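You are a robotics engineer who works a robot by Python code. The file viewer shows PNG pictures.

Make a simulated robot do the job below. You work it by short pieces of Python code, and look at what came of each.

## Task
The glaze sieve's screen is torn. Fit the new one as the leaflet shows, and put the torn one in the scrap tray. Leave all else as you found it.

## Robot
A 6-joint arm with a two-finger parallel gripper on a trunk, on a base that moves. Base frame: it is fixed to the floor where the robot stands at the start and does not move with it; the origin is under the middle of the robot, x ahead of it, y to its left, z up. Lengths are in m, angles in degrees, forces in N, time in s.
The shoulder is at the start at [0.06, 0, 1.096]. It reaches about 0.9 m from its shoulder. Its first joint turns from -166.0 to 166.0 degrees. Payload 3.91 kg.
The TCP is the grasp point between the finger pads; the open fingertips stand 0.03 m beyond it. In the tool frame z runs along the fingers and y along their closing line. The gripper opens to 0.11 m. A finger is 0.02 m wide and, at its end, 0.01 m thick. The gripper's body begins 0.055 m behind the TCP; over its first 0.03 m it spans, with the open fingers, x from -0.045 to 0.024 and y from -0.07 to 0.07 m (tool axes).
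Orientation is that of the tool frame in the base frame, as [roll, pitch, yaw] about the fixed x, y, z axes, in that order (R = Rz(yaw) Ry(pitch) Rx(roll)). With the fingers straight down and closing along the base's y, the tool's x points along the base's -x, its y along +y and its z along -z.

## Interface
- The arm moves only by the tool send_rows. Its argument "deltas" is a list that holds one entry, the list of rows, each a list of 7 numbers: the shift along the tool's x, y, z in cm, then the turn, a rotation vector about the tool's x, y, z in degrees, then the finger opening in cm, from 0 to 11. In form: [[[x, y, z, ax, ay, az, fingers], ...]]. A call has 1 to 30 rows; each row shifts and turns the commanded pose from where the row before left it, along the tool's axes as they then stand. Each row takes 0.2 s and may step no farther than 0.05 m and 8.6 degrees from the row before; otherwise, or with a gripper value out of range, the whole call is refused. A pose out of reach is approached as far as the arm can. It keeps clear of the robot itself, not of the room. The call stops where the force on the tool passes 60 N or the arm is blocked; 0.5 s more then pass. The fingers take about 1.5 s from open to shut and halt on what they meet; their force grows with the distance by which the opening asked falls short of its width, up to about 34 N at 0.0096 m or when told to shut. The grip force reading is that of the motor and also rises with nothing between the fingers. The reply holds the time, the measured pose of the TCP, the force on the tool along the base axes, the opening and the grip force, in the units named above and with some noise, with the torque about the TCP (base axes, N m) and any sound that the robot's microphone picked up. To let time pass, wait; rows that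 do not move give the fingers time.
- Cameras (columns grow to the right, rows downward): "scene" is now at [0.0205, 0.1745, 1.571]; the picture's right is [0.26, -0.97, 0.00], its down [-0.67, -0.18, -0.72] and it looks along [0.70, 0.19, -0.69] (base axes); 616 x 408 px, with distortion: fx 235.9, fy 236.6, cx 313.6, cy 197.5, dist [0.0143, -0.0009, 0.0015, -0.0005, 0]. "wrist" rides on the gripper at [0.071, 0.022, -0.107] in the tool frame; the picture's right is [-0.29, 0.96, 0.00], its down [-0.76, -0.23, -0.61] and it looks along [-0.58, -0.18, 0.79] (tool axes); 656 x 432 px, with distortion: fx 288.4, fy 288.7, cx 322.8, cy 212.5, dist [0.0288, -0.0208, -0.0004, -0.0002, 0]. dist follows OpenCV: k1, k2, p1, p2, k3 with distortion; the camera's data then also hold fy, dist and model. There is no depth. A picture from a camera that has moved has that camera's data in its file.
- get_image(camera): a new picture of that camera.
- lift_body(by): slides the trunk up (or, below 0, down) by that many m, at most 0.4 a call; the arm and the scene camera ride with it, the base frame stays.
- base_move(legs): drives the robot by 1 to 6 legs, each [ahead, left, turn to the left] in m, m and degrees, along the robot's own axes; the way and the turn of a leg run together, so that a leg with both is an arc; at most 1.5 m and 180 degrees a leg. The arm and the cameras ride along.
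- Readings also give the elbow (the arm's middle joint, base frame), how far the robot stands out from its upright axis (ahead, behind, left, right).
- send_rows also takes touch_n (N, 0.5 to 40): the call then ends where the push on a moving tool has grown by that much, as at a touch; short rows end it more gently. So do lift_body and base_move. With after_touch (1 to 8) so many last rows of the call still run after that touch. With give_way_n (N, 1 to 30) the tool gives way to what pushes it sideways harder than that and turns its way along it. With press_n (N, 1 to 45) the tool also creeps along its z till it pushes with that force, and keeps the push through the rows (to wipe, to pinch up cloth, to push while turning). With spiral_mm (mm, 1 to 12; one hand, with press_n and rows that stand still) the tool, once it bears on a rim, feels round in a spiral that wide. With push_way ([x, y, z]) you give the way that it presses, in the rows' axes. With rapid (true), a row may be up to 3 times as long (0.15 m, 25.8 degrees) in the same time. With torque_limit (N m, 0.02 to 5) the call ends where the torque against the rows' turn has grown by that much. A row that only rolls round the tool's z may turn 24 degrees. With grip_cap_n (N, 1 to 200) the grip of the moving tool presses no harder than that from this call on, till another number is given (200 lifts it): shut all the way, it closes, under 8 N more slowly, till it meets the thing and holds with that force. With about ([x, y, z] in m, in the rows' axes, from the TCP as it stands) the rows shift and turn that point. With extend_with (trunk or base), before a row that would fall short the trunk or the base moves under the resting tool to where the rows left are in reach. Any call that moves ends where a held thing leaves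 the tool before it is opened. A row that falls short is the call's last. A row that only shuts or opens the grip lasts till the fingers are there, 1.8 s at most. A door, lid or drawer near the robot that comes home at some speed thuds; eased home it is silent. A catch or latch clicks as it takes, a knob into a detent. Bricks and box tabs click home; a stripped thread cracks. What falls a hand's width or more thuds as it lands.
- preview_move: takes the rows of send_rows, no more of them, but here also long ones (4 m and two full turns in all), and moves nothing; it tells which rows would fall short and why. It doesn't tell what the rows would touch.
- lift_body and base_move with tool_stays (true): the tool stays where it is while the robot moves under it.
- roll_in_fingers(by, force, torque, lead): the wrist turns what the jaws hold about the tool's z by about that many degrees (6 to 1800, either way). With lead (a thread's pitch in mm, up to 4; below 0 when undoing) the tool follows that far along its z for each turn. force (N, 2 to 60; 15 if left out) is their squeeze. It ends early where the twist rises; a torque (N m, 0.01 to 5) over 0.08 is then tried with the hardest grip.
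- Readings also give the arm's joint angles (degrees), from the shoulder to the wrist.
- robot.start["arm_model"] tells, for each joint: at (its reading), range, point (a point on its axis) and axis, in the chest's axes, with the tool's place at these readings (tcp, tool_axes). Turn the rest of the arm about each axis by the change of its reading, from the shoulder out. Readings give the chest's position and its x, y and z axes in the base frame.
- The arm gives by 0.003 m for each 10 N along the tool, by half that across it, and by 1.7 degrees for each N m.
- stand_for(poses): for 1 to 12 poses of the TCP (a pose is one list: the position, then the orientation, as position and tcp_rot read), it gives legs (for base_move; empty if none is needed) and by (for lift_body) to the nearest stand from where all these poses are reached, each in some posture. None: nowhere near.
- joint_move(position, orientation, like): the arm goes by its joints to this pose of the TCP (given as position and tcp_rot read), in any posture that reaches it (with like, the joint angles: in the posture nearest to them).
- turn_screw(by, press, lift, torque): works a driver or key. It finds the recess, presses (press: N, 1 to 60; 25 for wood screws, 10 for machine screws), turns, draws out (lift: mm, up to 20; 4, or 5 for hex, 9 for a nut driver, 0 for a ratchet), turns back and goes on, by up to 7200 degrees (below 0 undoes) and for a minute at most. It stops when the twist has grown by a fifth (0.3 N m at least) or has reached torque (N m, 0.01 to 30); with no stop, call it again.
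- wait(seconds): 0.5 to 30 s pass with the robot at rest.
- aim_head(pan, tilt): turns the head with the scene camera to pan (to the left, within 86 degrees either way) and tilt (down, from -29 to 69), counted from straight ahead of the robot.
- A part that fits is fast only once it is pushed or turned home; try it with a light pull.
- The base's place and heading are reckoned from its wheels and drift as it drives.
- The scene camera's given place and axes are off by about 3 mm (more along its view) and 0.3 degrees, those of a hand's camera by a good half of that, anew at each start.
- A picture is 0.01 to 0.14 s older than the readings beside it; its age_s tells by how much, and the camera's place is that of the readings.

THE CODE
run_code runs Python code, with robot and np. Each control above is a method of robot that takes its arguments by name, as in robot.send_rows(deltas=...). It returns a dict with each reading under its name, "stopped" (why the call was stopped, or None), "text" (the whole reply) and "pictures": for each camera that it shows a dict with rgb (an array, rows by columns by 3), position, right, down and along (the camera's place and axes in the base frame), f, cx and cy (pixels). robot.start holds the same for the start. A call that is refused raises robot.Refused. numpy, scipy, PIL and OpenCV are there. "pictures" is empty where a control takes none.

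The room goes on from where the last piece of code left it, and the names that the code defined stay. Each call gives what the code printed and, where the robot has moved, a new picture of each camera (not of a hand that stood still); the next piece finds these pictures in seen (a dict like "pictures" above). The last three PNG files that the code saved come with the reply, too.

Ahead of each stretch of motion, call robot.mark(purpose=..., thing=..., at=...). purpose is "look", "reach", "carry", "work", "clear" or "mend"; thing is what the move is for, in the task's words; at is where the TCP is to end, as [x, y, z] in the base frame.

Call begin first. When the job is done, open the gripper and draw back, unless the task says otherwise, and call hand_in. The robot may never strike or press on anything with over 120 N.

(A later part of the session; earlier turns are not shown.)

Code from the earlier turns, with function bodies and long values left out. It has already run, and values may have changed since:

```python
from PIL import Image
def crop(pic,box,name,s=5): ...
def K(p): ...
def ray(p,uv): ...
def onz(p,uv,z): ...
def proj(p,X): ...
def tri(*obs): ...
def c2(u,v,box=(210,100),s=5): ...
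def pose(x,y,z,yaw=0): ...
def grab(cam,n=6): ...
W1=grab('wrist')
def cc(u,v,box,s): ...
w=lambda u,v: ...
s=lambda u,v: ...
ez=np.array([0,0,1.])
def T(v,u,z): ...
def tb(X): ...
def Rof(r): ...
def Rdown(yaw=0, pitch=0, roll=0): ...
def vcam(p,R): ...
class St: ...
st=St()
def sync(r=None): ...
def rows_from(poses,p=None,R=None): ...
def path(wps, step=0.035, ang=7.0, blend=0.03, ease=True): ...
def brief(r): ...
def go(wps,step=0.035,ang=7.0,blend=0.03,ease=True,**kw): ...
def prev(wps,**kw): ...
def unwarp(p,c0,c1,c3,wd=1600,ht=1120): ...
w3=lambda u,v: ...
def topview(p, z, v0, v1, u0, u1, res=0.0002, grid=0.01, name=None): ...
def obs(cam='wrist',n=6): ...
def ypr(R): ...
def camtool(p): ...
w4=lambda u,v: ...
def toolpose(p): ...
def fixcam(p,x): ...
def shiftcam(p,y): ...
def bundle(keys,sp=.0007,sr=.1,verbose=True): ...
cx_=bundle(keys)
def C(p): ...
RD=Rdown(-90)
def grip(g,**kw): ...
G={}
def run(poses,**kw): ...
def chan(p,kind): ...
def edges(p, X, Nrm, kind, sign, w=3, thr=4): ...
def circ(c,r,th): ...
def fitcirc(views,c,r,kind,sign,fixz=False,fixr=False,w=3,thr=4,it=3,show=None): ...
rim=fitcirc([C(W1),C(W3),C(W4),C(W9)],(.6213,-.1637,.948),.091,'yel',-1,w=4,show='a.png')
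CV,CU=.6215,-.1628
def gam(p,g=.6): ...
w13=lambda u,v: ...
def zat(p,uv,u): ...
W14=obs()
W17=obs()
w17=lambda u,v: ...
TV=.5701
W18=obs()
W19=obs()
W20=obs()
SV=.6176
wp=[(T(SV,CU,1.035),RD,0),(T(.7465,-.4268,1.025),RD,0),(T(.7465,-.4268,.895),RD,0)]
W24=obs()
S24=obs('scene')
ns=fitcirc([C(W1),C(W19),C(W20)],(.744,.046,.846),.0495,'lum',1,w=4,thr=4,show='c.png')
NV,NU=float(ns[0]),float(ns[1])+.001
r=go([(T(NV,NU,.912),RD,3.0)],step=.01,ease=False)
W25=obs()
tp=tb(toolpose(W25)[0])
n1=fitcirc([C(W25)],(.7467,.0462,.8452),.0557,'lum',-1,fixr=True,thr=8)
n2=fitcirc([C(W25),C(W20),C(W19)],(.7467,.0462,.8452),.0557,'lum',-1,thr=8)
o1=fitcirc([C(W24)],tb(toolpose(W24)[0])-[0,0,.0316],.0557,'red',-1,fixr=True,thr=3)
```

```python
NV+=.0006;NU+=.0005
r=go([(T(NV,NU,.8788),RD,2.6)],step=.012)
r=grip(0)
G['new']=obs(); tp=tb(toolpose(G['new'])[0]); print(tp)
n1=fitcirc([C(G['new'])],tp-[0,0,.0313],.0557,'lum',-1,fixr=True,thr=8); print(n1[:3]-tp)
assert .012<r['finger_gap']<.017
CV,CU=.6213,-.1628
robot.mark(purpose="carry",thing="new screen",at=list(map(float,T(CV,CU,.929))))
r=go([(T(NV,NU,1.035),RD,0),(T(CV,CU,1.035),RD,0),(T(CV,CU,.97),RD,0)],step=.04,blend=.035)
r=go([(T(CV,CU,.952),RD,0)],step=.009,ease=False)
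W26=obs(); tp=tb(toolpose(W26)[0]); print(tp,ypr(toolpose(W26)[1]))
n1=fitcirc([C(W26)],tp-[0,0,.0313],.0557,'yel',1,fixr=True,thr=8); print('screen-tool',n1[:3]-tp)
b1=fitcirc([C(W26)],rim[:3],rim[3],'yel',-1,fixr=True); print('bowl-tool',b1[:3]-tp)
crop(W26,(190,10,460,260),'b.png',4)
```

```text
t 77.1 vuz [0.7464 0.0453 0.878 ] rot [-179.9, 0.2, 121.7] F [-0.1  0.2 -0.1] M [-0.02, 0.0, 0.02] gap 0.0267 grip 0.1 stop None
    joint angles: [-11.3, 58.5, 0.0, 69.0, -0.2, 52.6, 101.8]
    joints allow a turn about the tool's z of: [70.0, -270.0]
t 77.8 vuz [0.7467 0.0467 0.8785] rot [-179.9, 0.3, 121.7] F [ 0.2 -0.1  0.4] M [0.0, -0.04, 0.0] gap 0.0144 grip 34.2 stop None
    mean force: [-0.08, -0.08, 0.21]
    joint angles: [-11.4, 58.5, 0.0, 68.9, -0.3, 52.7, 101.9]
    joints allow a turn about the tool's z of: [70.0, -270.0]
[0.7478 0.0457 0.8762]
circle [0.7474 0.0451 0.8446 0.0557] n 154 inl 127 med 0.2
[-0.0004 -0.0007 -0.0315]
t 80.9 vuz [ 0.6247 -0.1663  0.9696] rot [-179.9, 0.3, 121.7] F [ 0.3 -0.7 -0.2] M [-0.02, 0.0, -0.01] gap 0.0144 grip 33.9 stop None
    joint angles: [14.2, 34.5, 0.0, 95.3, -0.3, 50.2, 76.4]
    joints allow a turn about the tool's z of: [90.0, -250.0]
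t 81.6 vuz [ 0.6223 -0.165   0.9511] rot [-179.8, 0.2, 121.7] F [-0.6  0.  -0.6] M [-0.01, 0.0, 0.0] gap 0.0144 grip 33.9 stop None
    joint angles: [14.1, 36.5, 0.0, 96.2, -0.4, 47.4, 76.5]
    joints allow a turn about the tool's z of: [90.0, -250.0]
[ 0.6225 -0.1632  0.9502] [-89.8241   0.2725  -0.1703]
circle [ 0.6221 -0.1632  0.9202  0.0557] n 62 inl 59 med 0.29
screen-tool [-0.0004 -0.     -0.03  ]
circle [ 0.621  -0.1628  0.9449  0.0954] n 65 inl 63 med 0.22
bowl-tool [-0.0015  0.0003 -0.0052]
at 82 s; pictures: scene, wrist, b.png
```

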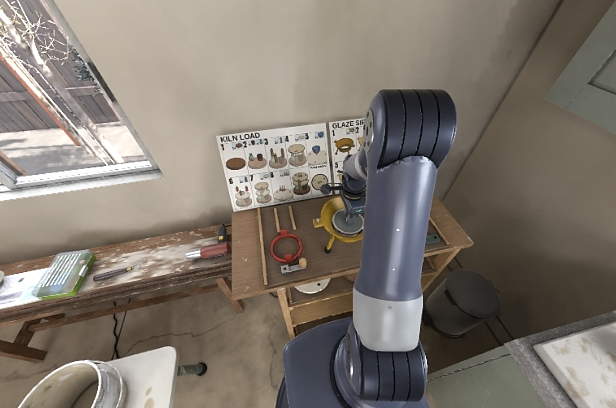

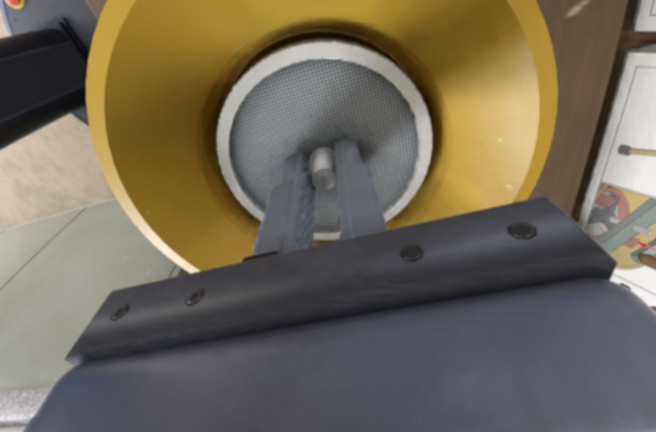

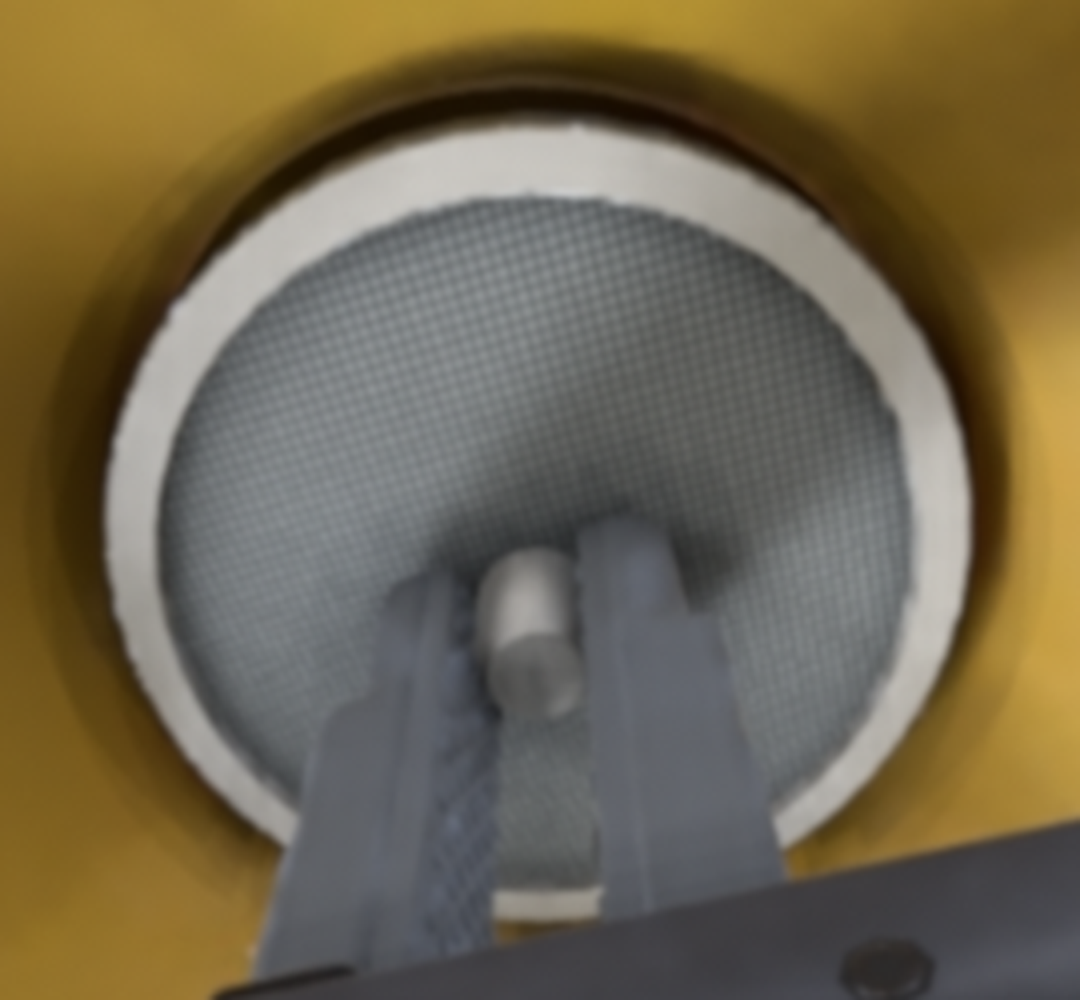

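```python
r=go([(T(CV-.0002,CU+.0007,.944),RD,0),(T(CV-.0002,CU+.0007,.92),RD,0)],step=.004,ease=False,blend=0,touch_n=4)
W27=obs(); tp=tb(toolpose(W27)[0]); print(tp,ypr(toolpose(W27)[1]),tb(st.p))
n1=fitcirc([C(W27)],tp-[0,0,.0313],.0557,'lum',-1,fixr=True,thr=8); print('screen-tool',n1[:3]-tp)
b1=fitcirc([C(W27)],rim[:3],rim[3],'yel',-1,fixr=True); print('bowl-tool',b1[:3]-tp)
tp0=tb(toolpose(G['old'])[0]); b0=fitcirc([C(G['old'])],rim[:3],rim[3],'yel',-1,fixr=True); print('old bowl-tool',b0[:3]-tp0)
crop(W27,(190,10,460,260),'b.png',4)
```

```text
t 83.7 vuz [ 0.621  -0.1635  0.9291] rot [-179.8, 0.2, 121.7] F [0.8 0.6 0. ] M [-0.05, -0.02, -0.02] gap 0.0144 grip 33.9 stop stopped in row 8: the force on the tool changed by as much as was asked; the commanded pose now lies on the row's line, as far along as the tool got
    joint angles: [14.0, 38.9, 0.0, 97.1, -0.4, 44.1, 76.6]
    joints allow a turn about the tool's z of: [90.0, -250.0]
    stopped in row 8: the force on the tool changed by as much as was asked; the commanded pose now lies on the row's line, as far along as the tool got
[ 0.6194 -0.1636  0.9303] [-89.7957   0.1547  -0.3651] [ 0.6211 -0.1621  0.9297]
circle [ 0.6189 -0.1654  0.8975  0.0557] n 100 inl 95 med 0.17
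screen-tool [-0.0005 -0.0018 -0.0328]
circle [ 0.62   -0.1642  0.9457  0.0954] n 52 inl 52 med 0.16
bowl-tool [ 0.0005 -0.0006  0.0154]
circle [ 0.6201 -0.1638  0.9459  0.0954] n 51 inl 50 med 0.19
old bowl-tool [0.001  0.0009 0.0158]
at 84 s; pictures: scene, wrist, b.png
```

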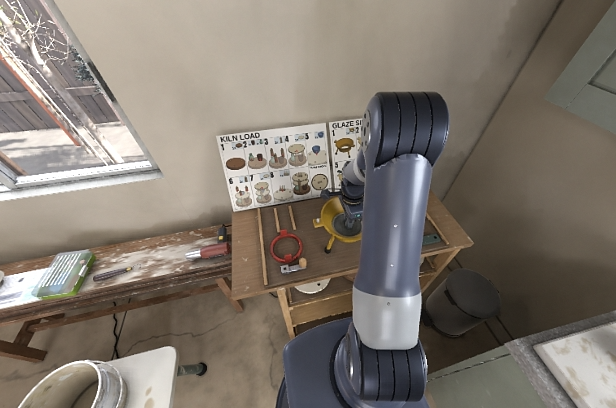

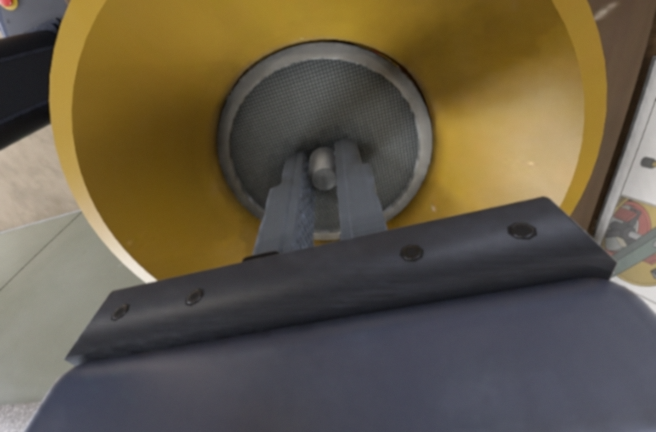

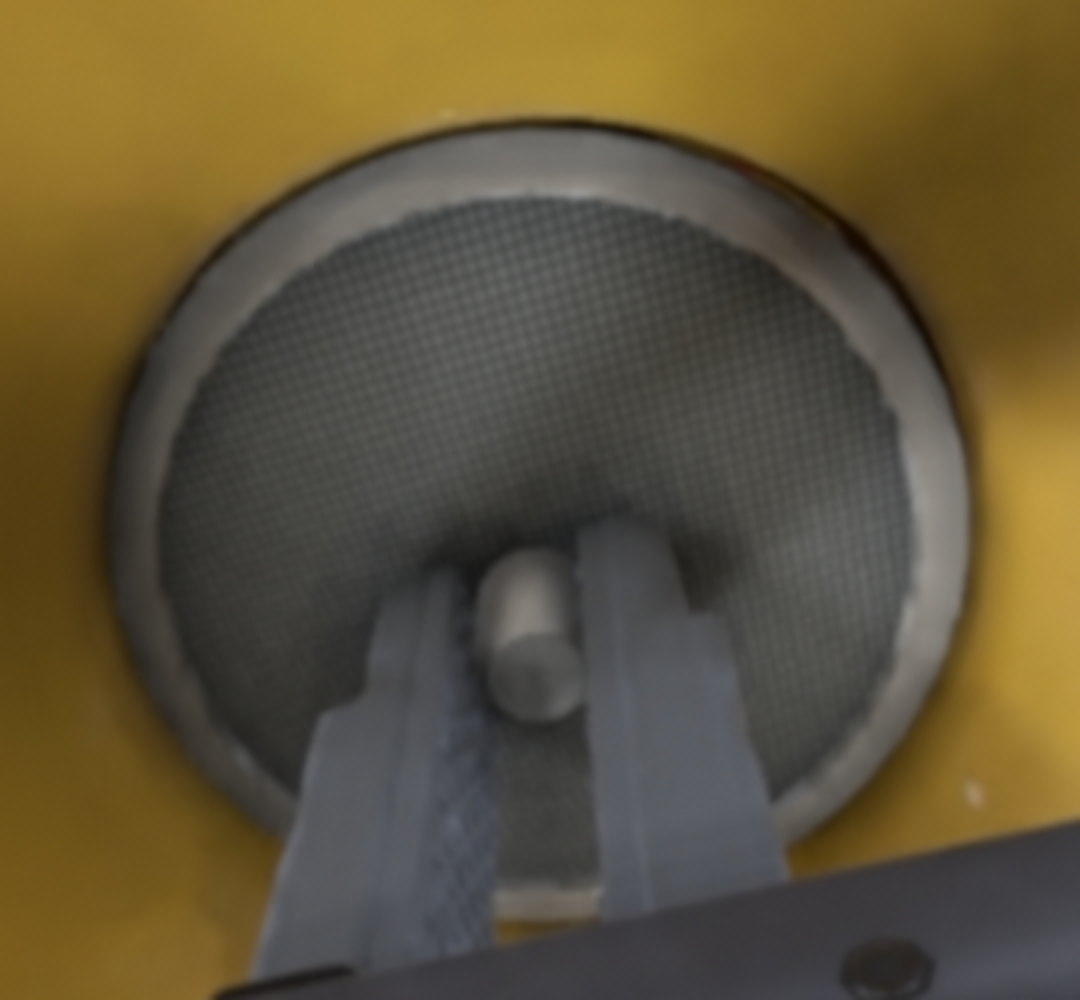

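```python
def tail(poses,end,fr=(.45,.75,.92,1.0),g=None):
    p,R,g0=poses[-1]; g=g0 if g is None else g
    return poses+[(p+(np.array(end)-p)*f,R,g0+(g-g0)*f) for f in fr]
def fast(wps,step=.04,blend=.04):
    return path(wps,step=step,blend=blend)
robot.mark(purpose="clear",thing="new screen",at=list(map(float,T(CV,CU,.98))))
r=grip(2.6)
G['new_rel']=obs()
robot.mark(purpose="reach",thing="ring",at=list(map(float,T(.566,.06,.888))))
ps=fast([(T(CV,CU+.0007,1.03),RD,2.6),(T(.566,.06,1.03),RD,1.4),(T(.566,.06,.935),RD,1.4)])
r=run(tail(ps,T(.566,.06,.91)))
W28=obs(); tp=tb(toolpose(W28)[0]); print(tp,ypr(toolpose(W28)[1]))
def ringrel(W,z):
    tp=tb(toolpose(W)[0]); x=fitcirc([C(W)],(tp[0]+.051,tp[1],z),.0555,'red',-1,fixr=True,thr=8); print('ring-tool',x[:3]-tp); return x[:3]-tp
a=ringrel(W20,.839); a=ringrel(G['ring_rel'],.839); b=ringrel(W28,.839)
crop(G['new_rel'],(190,10,460,260),'a.png',3);crop(W28,(280,0,580,240),'b.png',4)
```

```text
t 84.4 vuz [ 0.6211 -0.1639  0.929 ] rot [179.7, 0.5, 121.7] F [ 0.5 -0.3  0.2] M [-0.01, 0.01, 0.02] gap 0.0254 grip 0.1 stop None
    mean force: [0.0, -0.07, -0.03]
    joint angles: [14.0, 38.8, 0.0, 97.5, -0.4, 43.4, 76.6]
    joints allow a turn about the tool's z of: [90.0, -250.0]
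t 88.0 vuz [0.5654 0.0586 0.9092] rot [180.0, -0.1, 121.7] F [-0.2 -0.3  1. ] M [-0.01, 0.01, -0.01] gap 0.0143 grip 0.1 stop None
    joint angles: [-18.9, 37.4, 0.0, 106.5, 0.1, 36.0, 109.1]
    joints allow a turn about the tool's z of: [60.0, -280.0]
[0.5648 0.0583 0.9091] [-89.8243   0.0841   0.0319]
circle [0.6172 0.0591 0.8435 0.0555] n 122 inl 92 med 0.16
ring-tool [ 0.0505  0.001  -0.0452]
circle [0.6153 0.0597 0.8418 0.0555] n 116 inl 87 med 0.16
ring-tool [ 0.0509  0.0009 -0.0449]
circle [0.6151 0.0591 0.843  0.0555] n 115 inl 101 med 0.15
ring-tool [ 0.0503  0.0008 -0.0661]
at 88 s; pictures: scene, wrist, a.png, b.png
```

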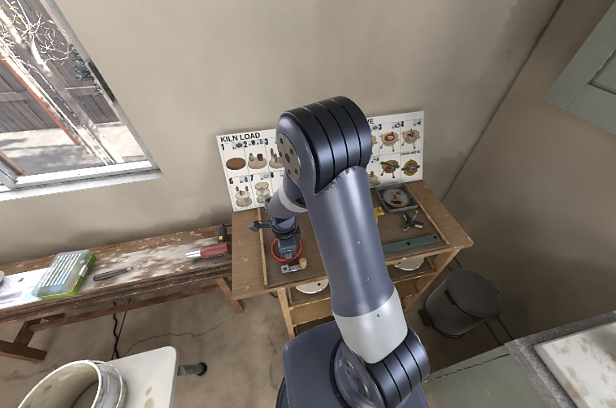

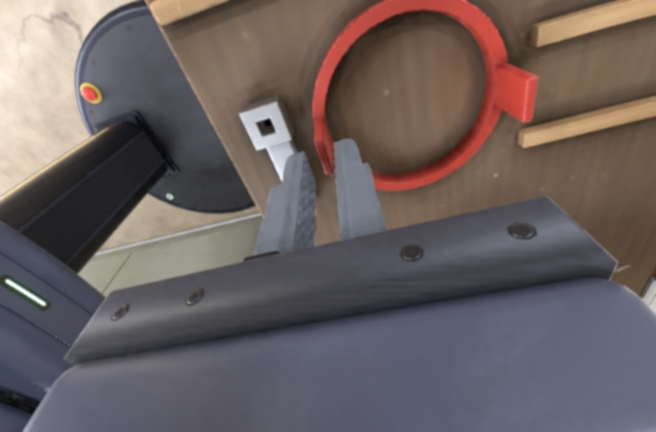

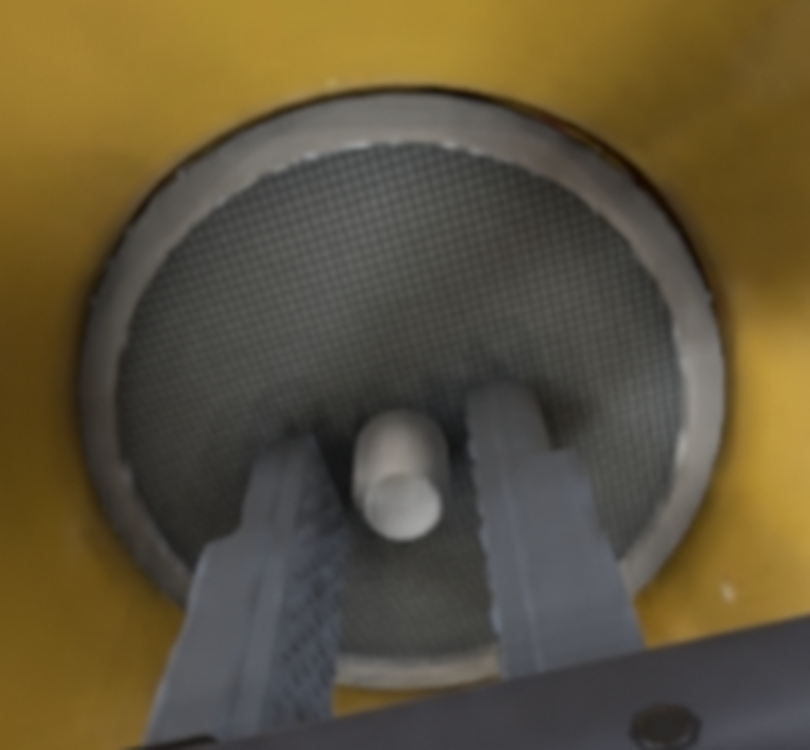

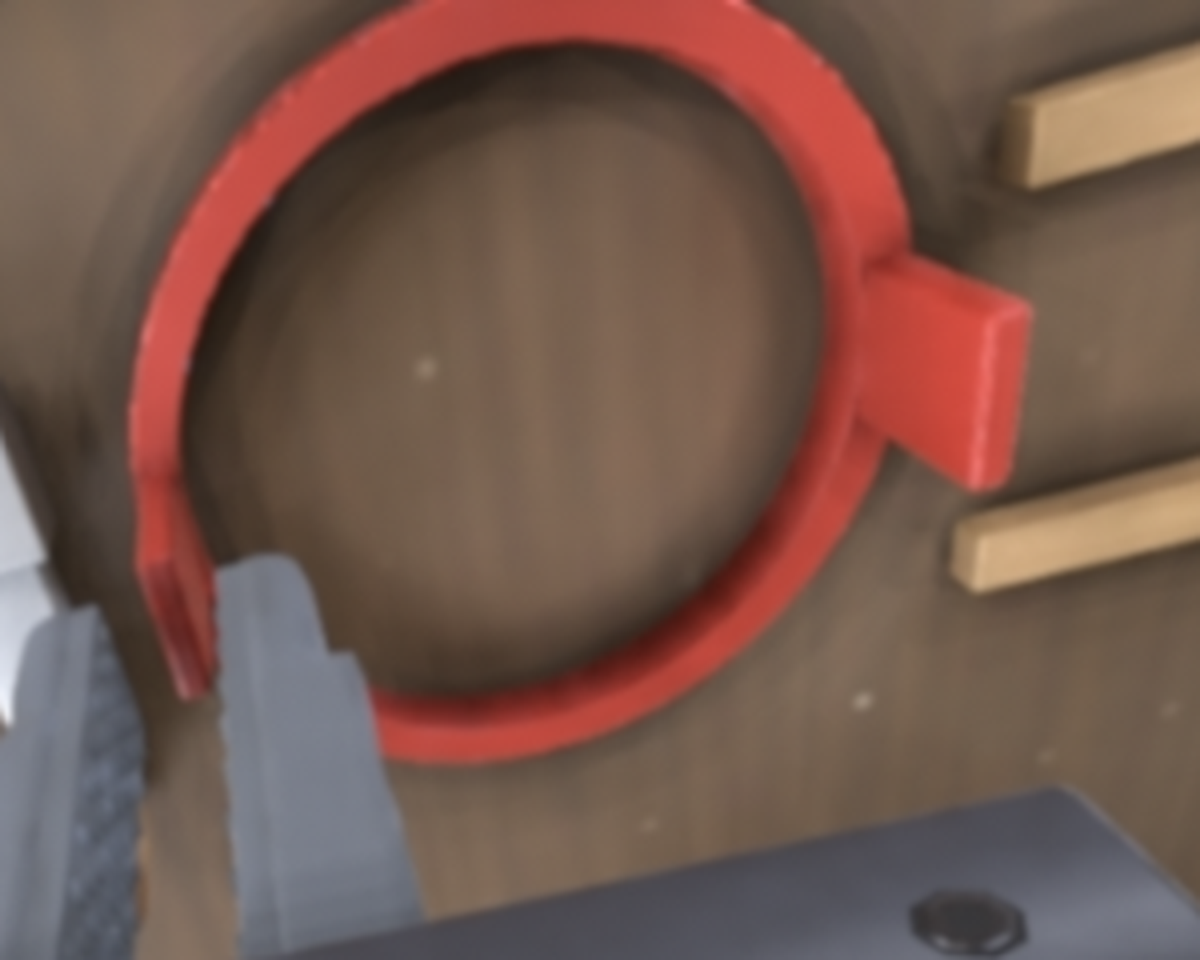

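```python
r=run(tail([(st.p,st.R,1.4)],T(.566,.06,.889))[1:])
r=grip(0)
G['ring2']=obs(); a=ringrel(G['ring2'],.843)
assert .002<r['finger_gap']<.006
robot.mark(purpose="carry",thing="ring",at=list(map(float,T(TV,CU,.957))))
ps=fast([(T(.566,.06,1.055),RD,0),(T(TV,CU,1.055),RD,0),(T(TV,CU,1.0),RD,0)],blend=.03)
r=run(tail(ps,T(TV,CU,.978)))
W29=obs()
def bowlrel(W):
    tp=tb(toolpose(W)[0]); x=fitcirc([C(W)],rim[:3],rim[3],'yel',-1,fixr=True); print('bowl-tool',x[:3]-tp,'tool',tp,ypr(toolpose(W)[1]).round(2)); return x[:3]-tp
print('then'); bowlrel(G['ring']); bowlrel(W18); ringrel(W18,tb(toolpose(W18)[0])[2]-.045)
print('now'); bowlrel(W29); ringrel(W29,tb(toolpose(W29)[0])[2]-.045)
crop(gam(W29),(280,0,580,240),'b.png',4)
```

```text
t 89.0 vuz [0.565  0.0594 0.8885] rot [180.0, -0.1, 121.7] F [-0.3  0.3  0. ] M [0.0, -0.02, 0.0] gap 0.0143 grip 0.1 stop None
    joint angles: [-18.9, 40.4, 0.0, 106.7, 0.1, 32.8, 109.2]
    joints allow a turn about the tool's z of: [60.0, -280.0]
t 89.8 vuz [0.5645 0.0581 0.8892] rot [180.0, 0.0, 121.7] F [ 0.5  0.8 -0.3] M [-0.01, 0.02, 0.0] gap 0.004 grip 34.0 stop None
    mean force: [0.04, -0.18, 0.01]
    joint angles: [-18.9, 40.5, 0.0, 106.6, 0.1, 32.8, 109.2]
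    joints allow a turn about the tool's z of: [60.0, -280.0]
circle [0.6161 0.06   0.8438 0.0555] n 124 inl 96 med 0.18
ring-tool [ 0.0504  0.0008 -0.0455]
t 94.1 vuz [ 0.5694 -0.1653  0.9781] rot [179.9, 0.0, 121.6] F [ 0.6 -0.2 -0.6] M [-0.04, 0.0, 0.01] gap 0.004 grip 33.9 stop None
    joint angles: [16.2, 27.3, 0.0, 105.3, 0.1, 47.5, 74.1]
    joints allow a turn about the tool's z of: [90.0, -240.0]
then
circle [ 0.6217 -0.1647  0.9451  0.0954] n 47 inl 47 med 0.12
bowl-tool [ 0.0507 -0.0003 -0.011 ] tool [ 0.571  -0.1643  0.9561] [-89.9   -0.08  -0.13]
circle [ 0.6202 -0.1642  0.9454  0.0954] n 63 inl 63 med 0.19
bowl-tool [ 0.051  -0.0005 -0.0363] tool [ 0.5692 -0.1637  0.9817] [-89.88  -0.01  -0.2 ]
circle [ 0.6197 -0.1633  0.936   0.0555] n 123 inl 113 med 0.11
ring-tool [ 0.0505  0.0004 -0.0457]
now
circle [ 0.6204 -0.1653  0.9447  0.0954] n 60 inl 60 med 0.18
bowl-tool [ 0.0519  0.0006 -0.0333] tool [ 0.5685 -0.1659  0.9779] [-89.88   0.05   0.11]
circle [ 0.619  -0.1656  0.9319  0.0555] n 124 inl 117 med 0.2
ring-tool [ 0.0505  0.0003 -0.0461]
at 94 s; pictures: scene, wrist, b.png
```

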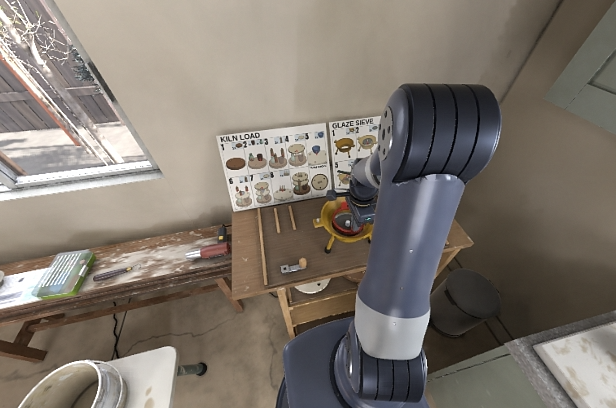

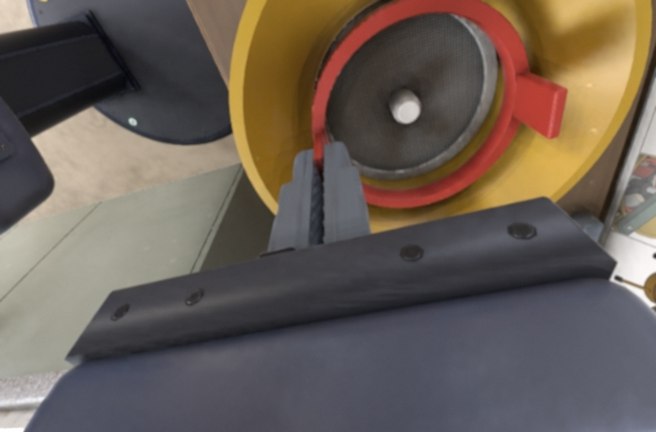

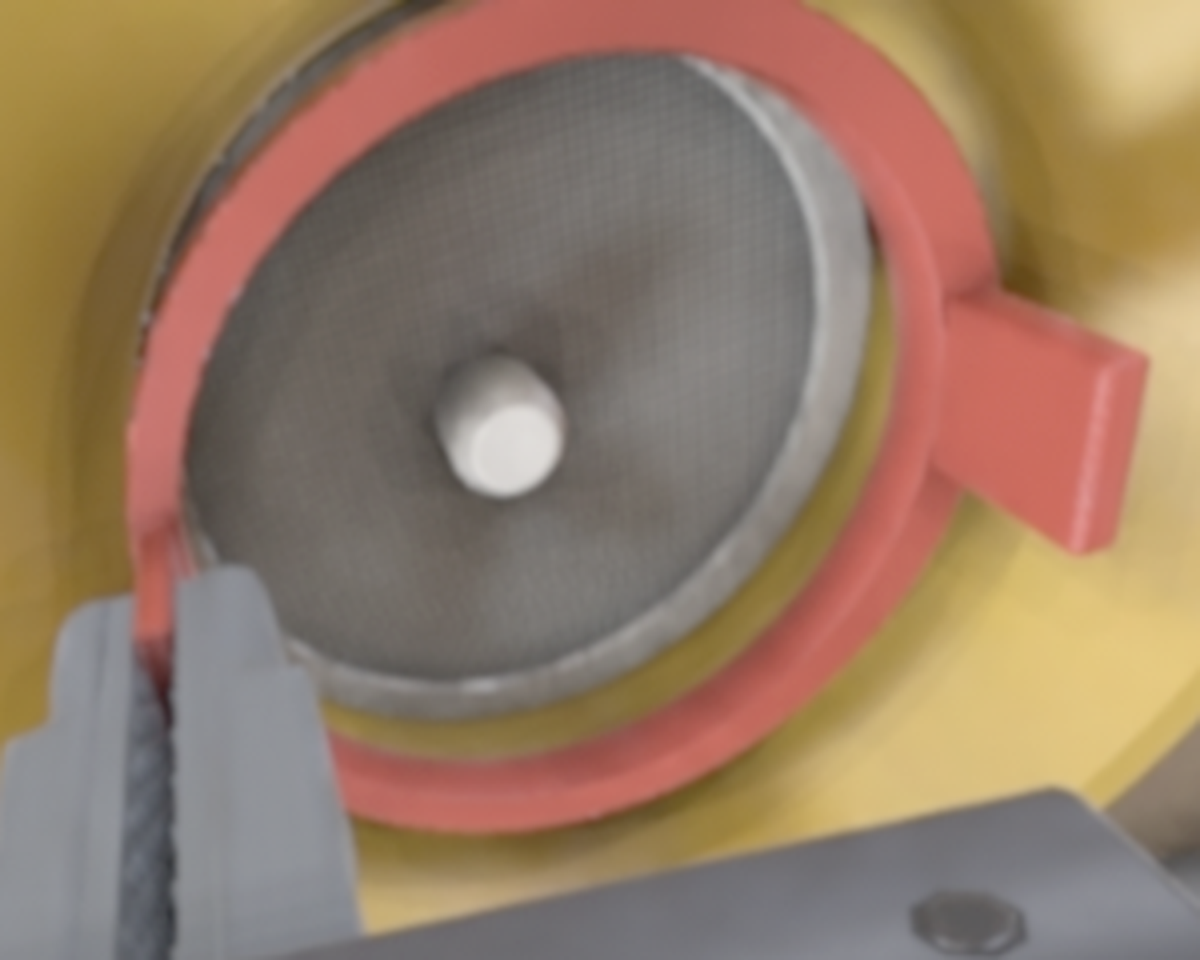

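```python
robot.mark(purpose="work",thing="ring",at=list(map(float,T(TV,CU,.956))))
a=T(TV+.0008,CU+.0007,0)
ps=path([(a+.963*ez,RD,0)],step=.005,ease=False)
ps+=[(a+z*ez,RD,0) for z in np.arange(.961,.9495,-.002)]
r=run(ps,touch_n=14)
W30=obs(); bowlrel(W30); ringrel(W30,tb(toolpose(W30)[0])[2]-.045); print(tb(st.p))
crop(gam(W30),(280,0,580,240),'b.png',4)
```

```text
t 96.8 vuz [ 0.5692 -0.1629  0.9563] rot [179.9, 0.0, 121.6] F [-1.9 -1.2  1.5] M [-0.04, 0.01, 0.01] gap 0.004 grip 34.2 stop stopped in row 10: the force on the tool changed by as much as was asked; the commanded pose now lies on the row's line, as far along as the tool got
    joint angles: [16.0, 30.3, 0.0, 105.9, 0.0, 43.8, 74.3]
    joints allow a turn about the tool's z of: [90.0, -240.0]
    heard: snap
    stopped in row 10: the force on the tool changed by as much as was asked; the commanded pose now lies on the row's line, as far along as the tool got
circle [ 0.6205 -0.1641  0.9457  0.0954] n 47 inl 47 med 0.16
bowl-tool [ 0.0507 -0.0003 -0.011 ] tool [ 0.5698 -0.1638  0.9567] [-89.86   0.03   0.02]
circle [ 0.6208 -0.1639  0.9101  0.0555] n 104 inl 99 med 0.11
ring-tool [ 0.051  -0.0001 -0.0467]
[ 0.5709 -0.1621  0.9565]
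at 97 s; pictures: scene, wrist, b.png
```

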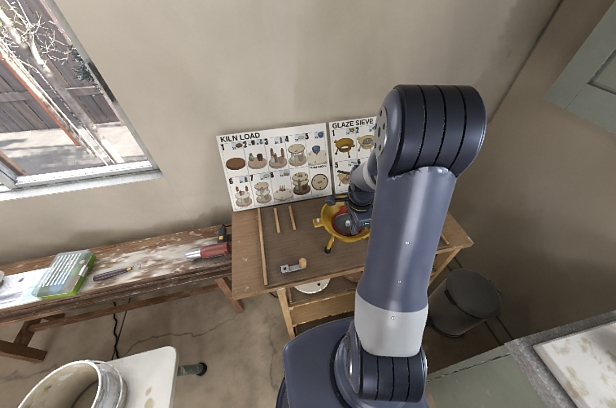

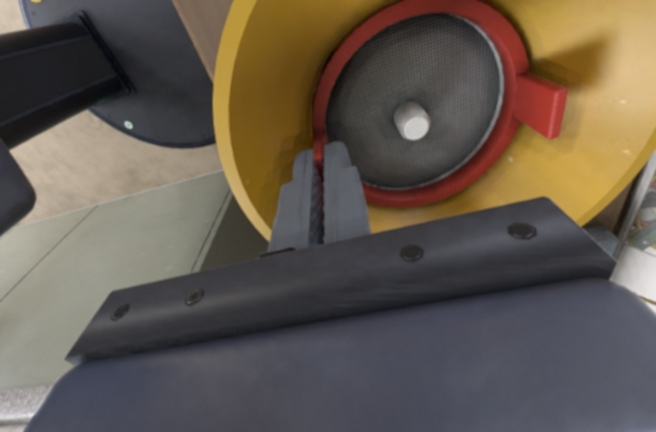

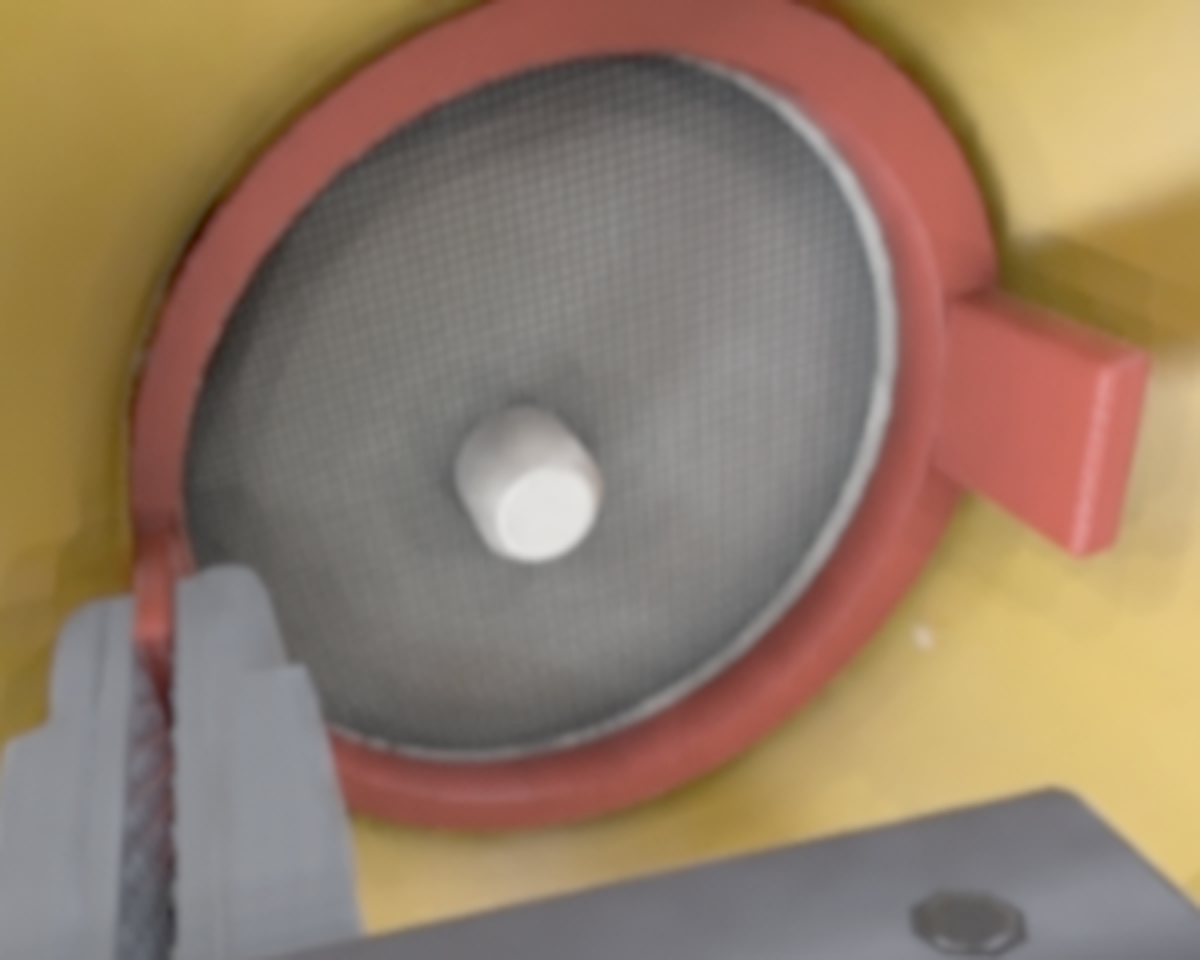

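```python
def pinrel(W,uv,z=.913):
    b=fitcirc([C(W)],rim[:3],rim[3],'yel',-1,fixr=True); p=tb(onz(C(W),uv,b[2]-(.9453-z))); print('pin-bowl',p-b[:3]); return p-b[:3]
pinrel(G['ring'],cc(543,505,(280,0),4)); pinrel(W17,w17(893,668)); pinrel(W30,cc(541,514,(280,0),4))
robot.mark(purpose="clear",thing="ring",at=list(map(float,T(TV,CU,1.0))))
r=grip(1.4)
G['ring_rel2']=obs()
robot.mark(purpose="reach",thing="brush",at=list(map(float,T(.612,-.42,.923))))
ps=fast([(T(TV+.0008,CU+.0007,1.035),RD,1.4),(T(.612,-.42,1.03),RD,2.2),(T(.612,-.42,.98),RD,2.2)],blend=.035)
r=run(tail(ps,T(.612,-.42,.955)))
W31=obs(); print(tb(toolpose(W31)[0]),ypr(toolpose(W31)[1]))
crop(gam(G['ring_rel2']),(280,0,580,240),'a.png',2);crop(gam(W31),(220,10,440,230),'b.png',6)
```

```text
circle [ 0.6217 -0.1647  0.9451  0.0954] n 47 inl 47 med 0.12
pin-bowl [-0.0004  0.0004 -0.0323]
circle [ 0.621  -0.1632  0.9451  0.0954] n 63 inl 60 med 0.18
pin-bowl [-0.0003 -0.     -0.0323]
circle [ 0.6205 -0.1641  0.9457  0.0954] n 47 inl 47 med 0.16
pin-bowl [-0.0009 -0.0006 -0.0323]
t 97.4 vuz [ 0.5707 -0.1642  0.9563] rot [-179.9, 0.0, 121.7] F [-0.1 -0.  -0.4] M [0.01, -0.01, 0.0] gap 0.0139 grip 0.1 stop None
    mean force: [-0.1, -0.49, 0.36]
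    joint angles: [16.0, 30.4, 0.0, 105.9, 0.0, 43.8, 74.4]
    joints allow a turn about the tool's z of: [90.0, -240.0]
t 100.9 vuz [ 0.6119 -0.4219  0.9549] rot [-179.9, -0.2, 121.8] F [ 0.6 -0.   0.2] M [-0.03, 0.0, 0.03] gap 0.022 grip 0.1 stop None
    joint angles: [42.5, 49.5, 0.0, 70.6, 0.1, 60.0, 47.8]
    joints allow a turn about the tool's z of: [120.0, -220.0]
[ 0.6121 -0.4222  0.9547] [-89.8471   0.0378   0.171 ]
at 101 s; pictures: scene, wrist, a.png, b.png
```

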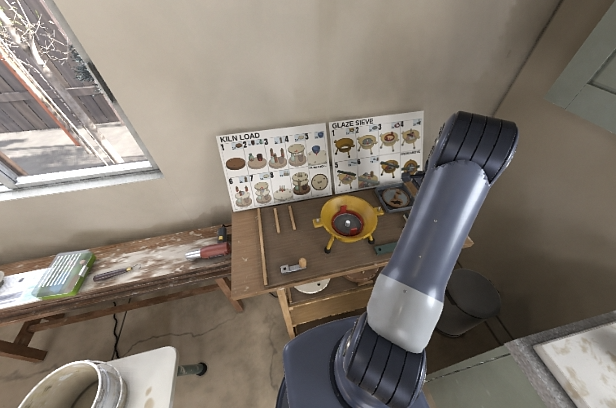

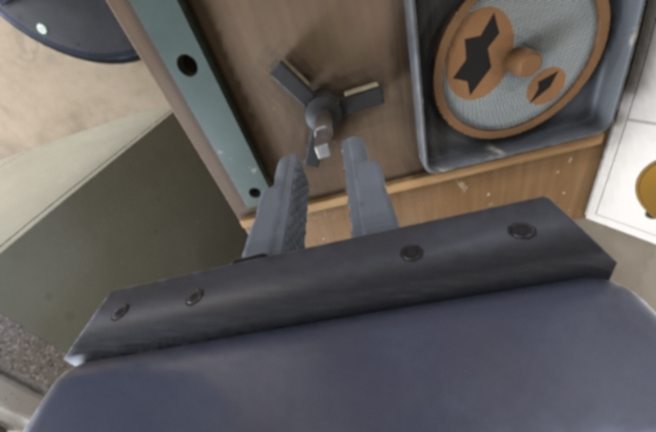

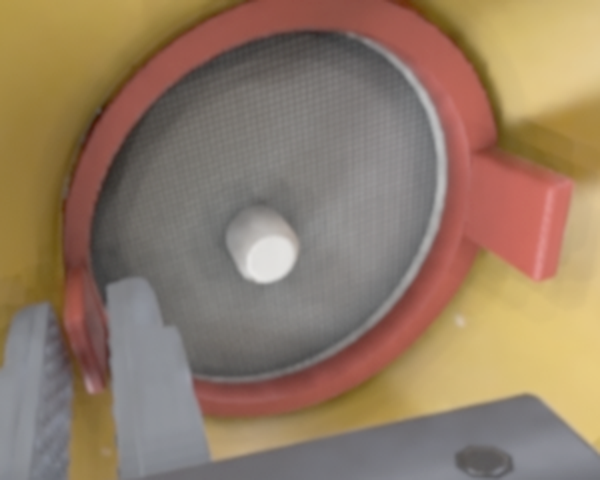

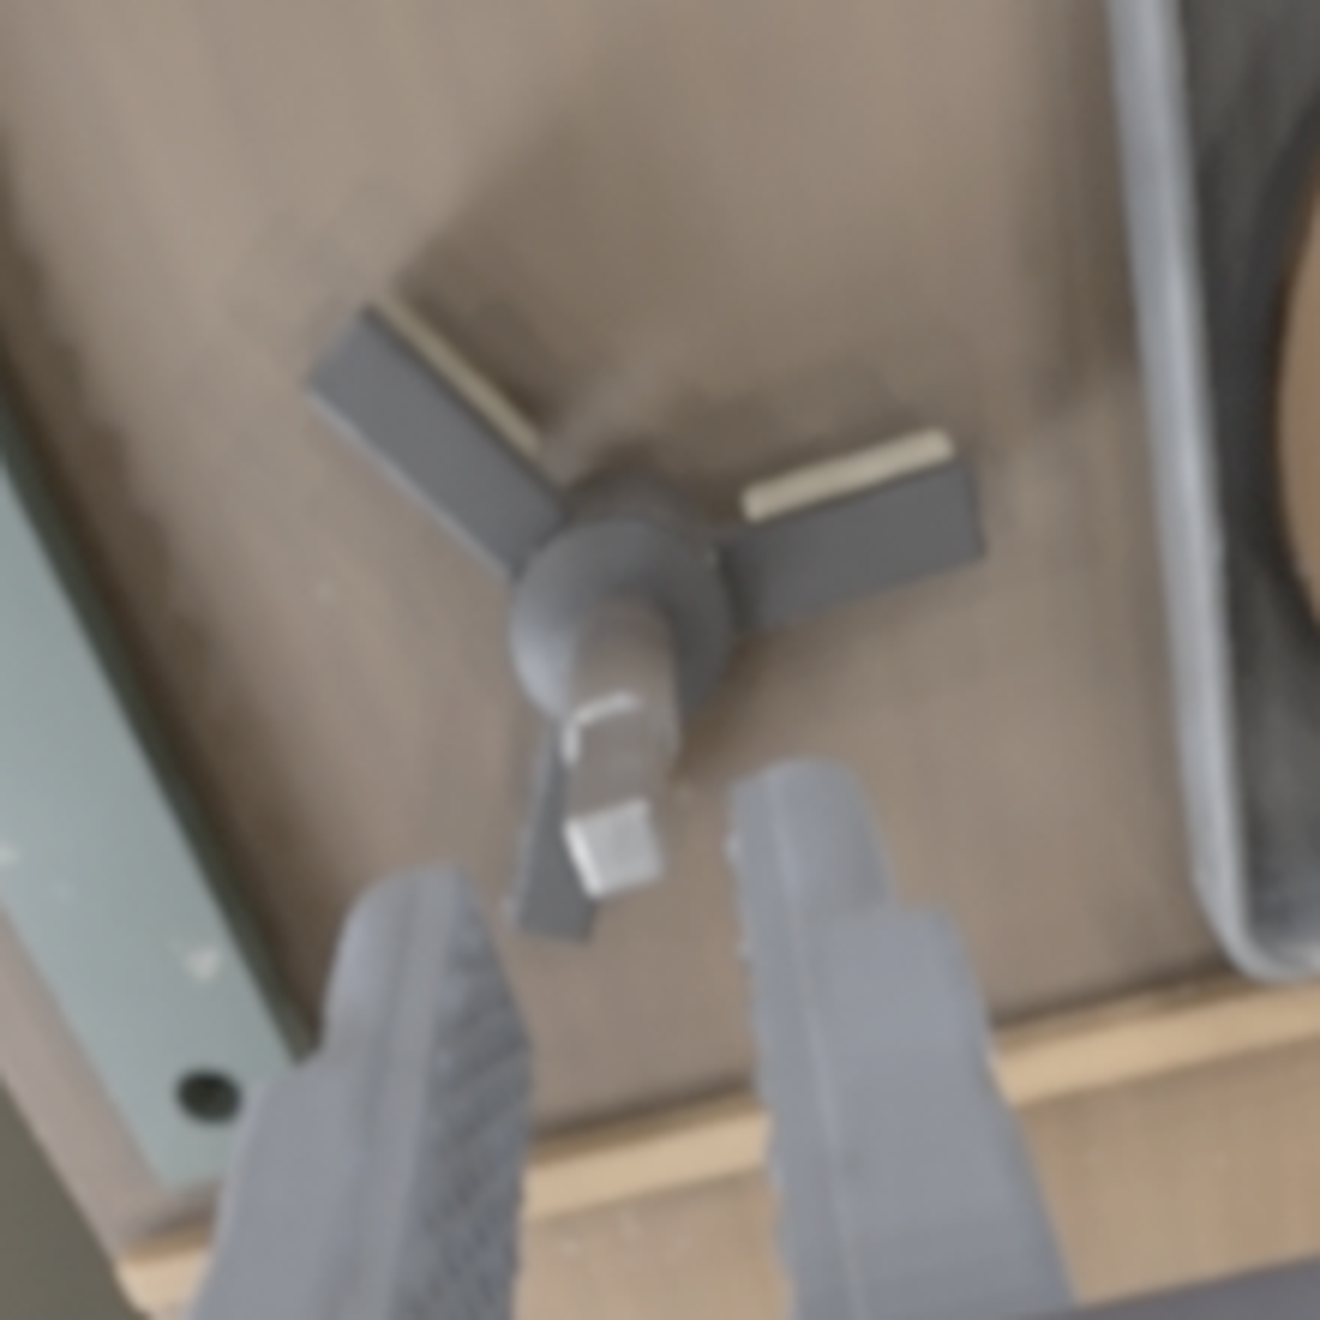

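```python
tp=tb(toolpose(W31)[0])
d=np.mean([tb(onz(C(W31),cc(*uv,(220,10),6),.9118)) for uv in [(563,822),(645,798),(664,873),(593,897)]],0)-tp; print('shaft-tool',d)
assert abs(d[0])<.003 and abs(d[1])<.003
r=run(tail([(st.p,st.R,2.2)],T(.612+d[0]*.7,-.42+d[1]*.7,.9232),g=1.8)[1:])
r=grip(0)
G['brush2']=obs()
assert .006<r['finger_gap']<.009
PV,PU=CV-.0008,CU-.0005
robot.mark(purpose="carry",thing="brush",at=list(map(float,T(PV,PU,.988))))
ps=fast([(st.p*[1,1,0]+1.09*ez,RD,0),(T(PV,PU,1.09),RD,0),(T(PV,PU,1.04),RD,0)],blend=.03)
r=run(tail(ps,T(PV,PU,1.015)))
W32=obs()
print('then'); bowlrel(G['brush']); bowlrel(W14); print('now'); bowlrel(W32)
def brushrel(W):
    tp,R=toolpose(W); q=fixcam(vcam(np.zeros(3),np.eye(3)),cx_)
    return q
Image.fromarray(np.hstack([np.array(Image.fromarray(gam(p)['rgb']).crop((250,40,410,200)).resize((800,800),Image.LANCZOS)) for p in [W14,W32]])).save('b.png')
```

```text
shaft-tool [-0.0008  0.0009 -0.0429]
t 102.1 vuz [ 0.6117 -0.4208  0.9224] rot [-179.8, -0.2, 121.8] F [-0.2 -0.8 -0.1] M [-0.01, 0.02, -0.02] gap 0.0189 grip 0.1 stop None
    joint angles: [42.4, 52.5, 0.0, 71.4, 0.1, 56.2, 47.8]
    joints allow a turn about the tool's z of: [120.0, -220.0]
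t 102.6 vuz [ 0.6113 -0.4212  0.9229] rot [179.9, 0.3, 121.8] F [ 0.5 -0.7  0. ] M [0.01, -0.01, 0.04] gap 0.0071 grip 34.0 stop None
    mean force: [0.17, 0.29, 0.03]
    joint angles: [42.4, 52.3, 0.0, 71.8, -0.1, 55.7, 47.9]
    joints allow a turn about the tool's z of: [120.0, -220.0]
t 106.5 vuz [ 0.62   -0.1655  1.0153] rot [179.9, 0.3, 121.8] F [-0.2 -0.7 -1.3] M [0.03, 0.01, 0.03] gap 0.007 grip 34.3 stop None
    joint angles: [14.2, 29.1, 0.0, 93.9, -0.2, 56.8, 76.2]
    joints allow a turn about the tool's z of: [90.0, -240.0]
then
circle [ 0.6223 -0.1642  0.945   0.0954] n 90 inl 87 med 0.14
bowl-tool [ 0.0004 -0.0002 -0.0425] tool [ 0.622  -0.164   0.9875] [-89.86  -0.38  -0.05]
circle [ 0.6205 -0.1639  0.9462  0.0954] n 110 inl 109 med 0.19
bowl-tool [ 0.001  -0.0011 -0.0723] tool [ 0.6195 -0.1629  1.0186] [-89.82  -0.3   -0.09]
now
circle [ 0.6217 -0.1643  0.9456  0.0954] n 108 inl 107 med 0.18
bowl-tool [ 0.0005  0.0008 -0.0696] tool [ 0.6212 -0.1651  1.0151] [-89.78  -0.05  -0.23]
at 106 s; pictures: scene, wrist, b.png
```

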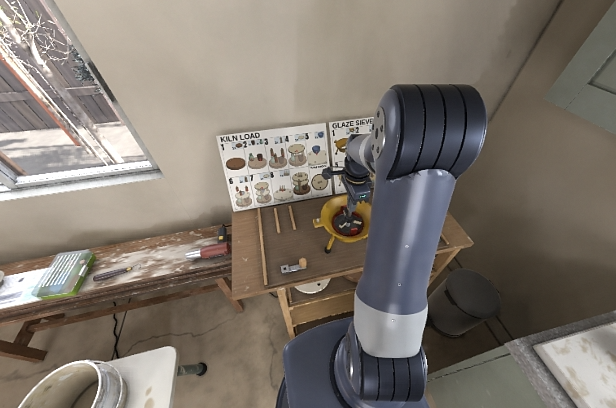

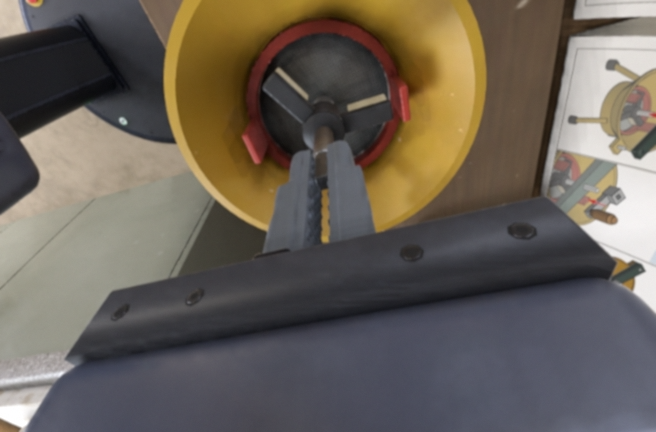

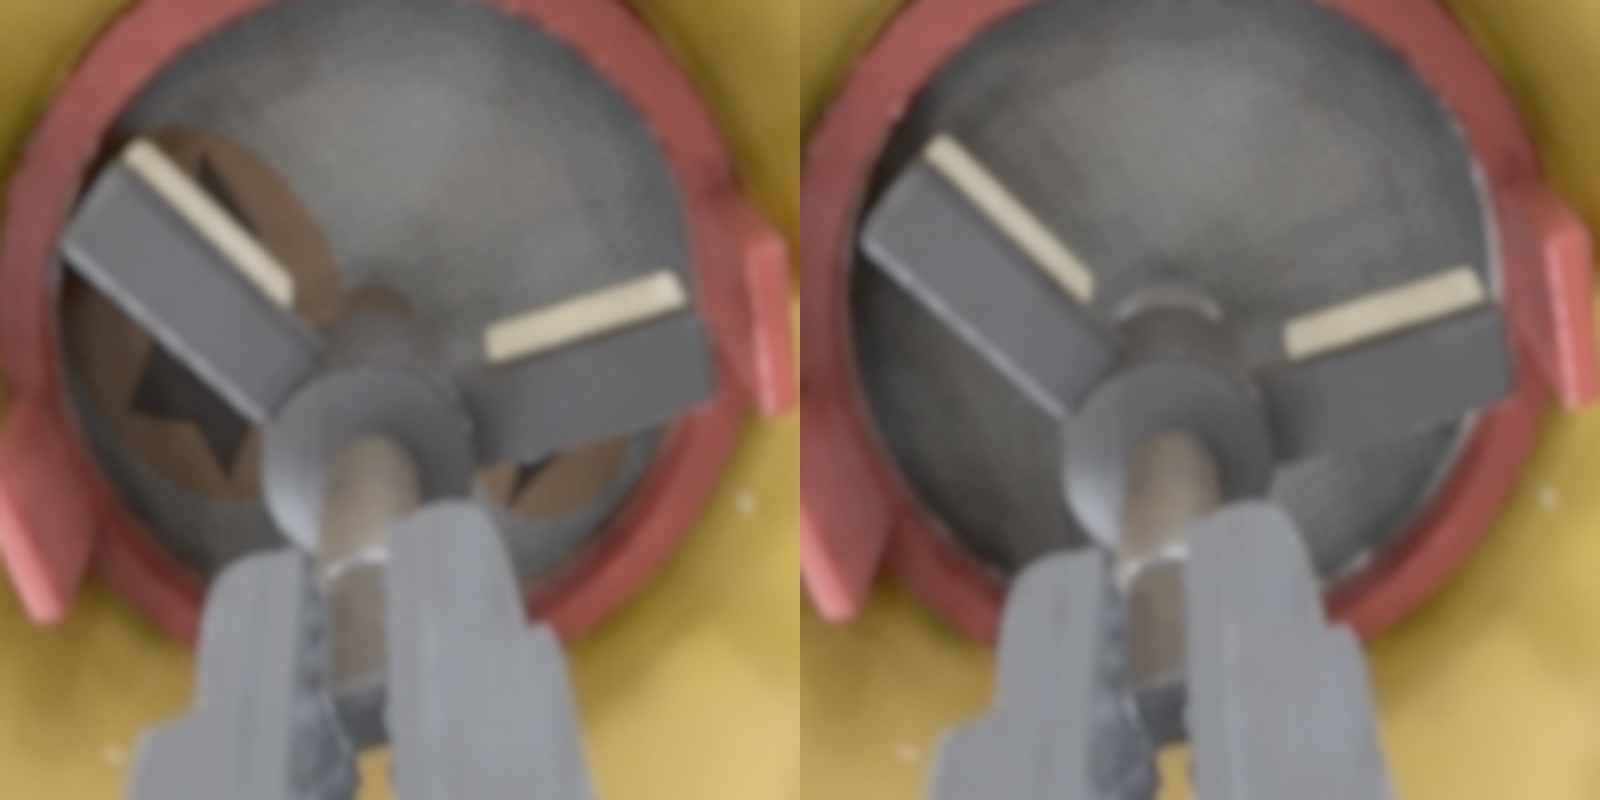

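```python
r=go([(T(PV-.0002,PU,.981),RD,0)],step=.003,ease=False,touch_n=5)
W33=obs(); bowlrel(W33); print(tb(st.p))
Image.fromarray(np.hstack([np.array(Image.fromarray(gam(p)['rgb']).crop((220,10,440,230)).resize((770,770),Image.LANCZOS)) for p in [G['brush'],W33]])).save('b.png')
```

```text
t 109.3 vuz [ 0.6197 -0.1652  0.9898] rot [179.9, 0.3, 121.8] F [-0.   1.1  0.6] M [-0.01, 0.06, 0.01] gap 0.007 grip 33.7 stop stopped in row 12: the force on the tool changed by as much as was asked; the commanded pose now lies on the row's line, as far along as the tool got
    joint angles: [14.3, 31.8, 0.0, 95.4, -0.2, 52.6, 76.2]
    joints allow a turn about the tool's z of: [90.0, -240.0]
    stopped in row 12: the force on the tool changed by as much as was asked; the commanded pose now lies on the row's line, as far along as the tool got
circle [ 0.621  -0.164   0.9457  0.0954] n 90 inl 89 med 0.17
bowl-tool [ 0.001   0.0007 -0.0433] tool [ 0.62   -0.1648  0.9889] [-89.82  -0.07  -0.16]
[ 0.6203 -0.1633  0.9894]
at 109 s; pictures: scene, wrist, b.png
```

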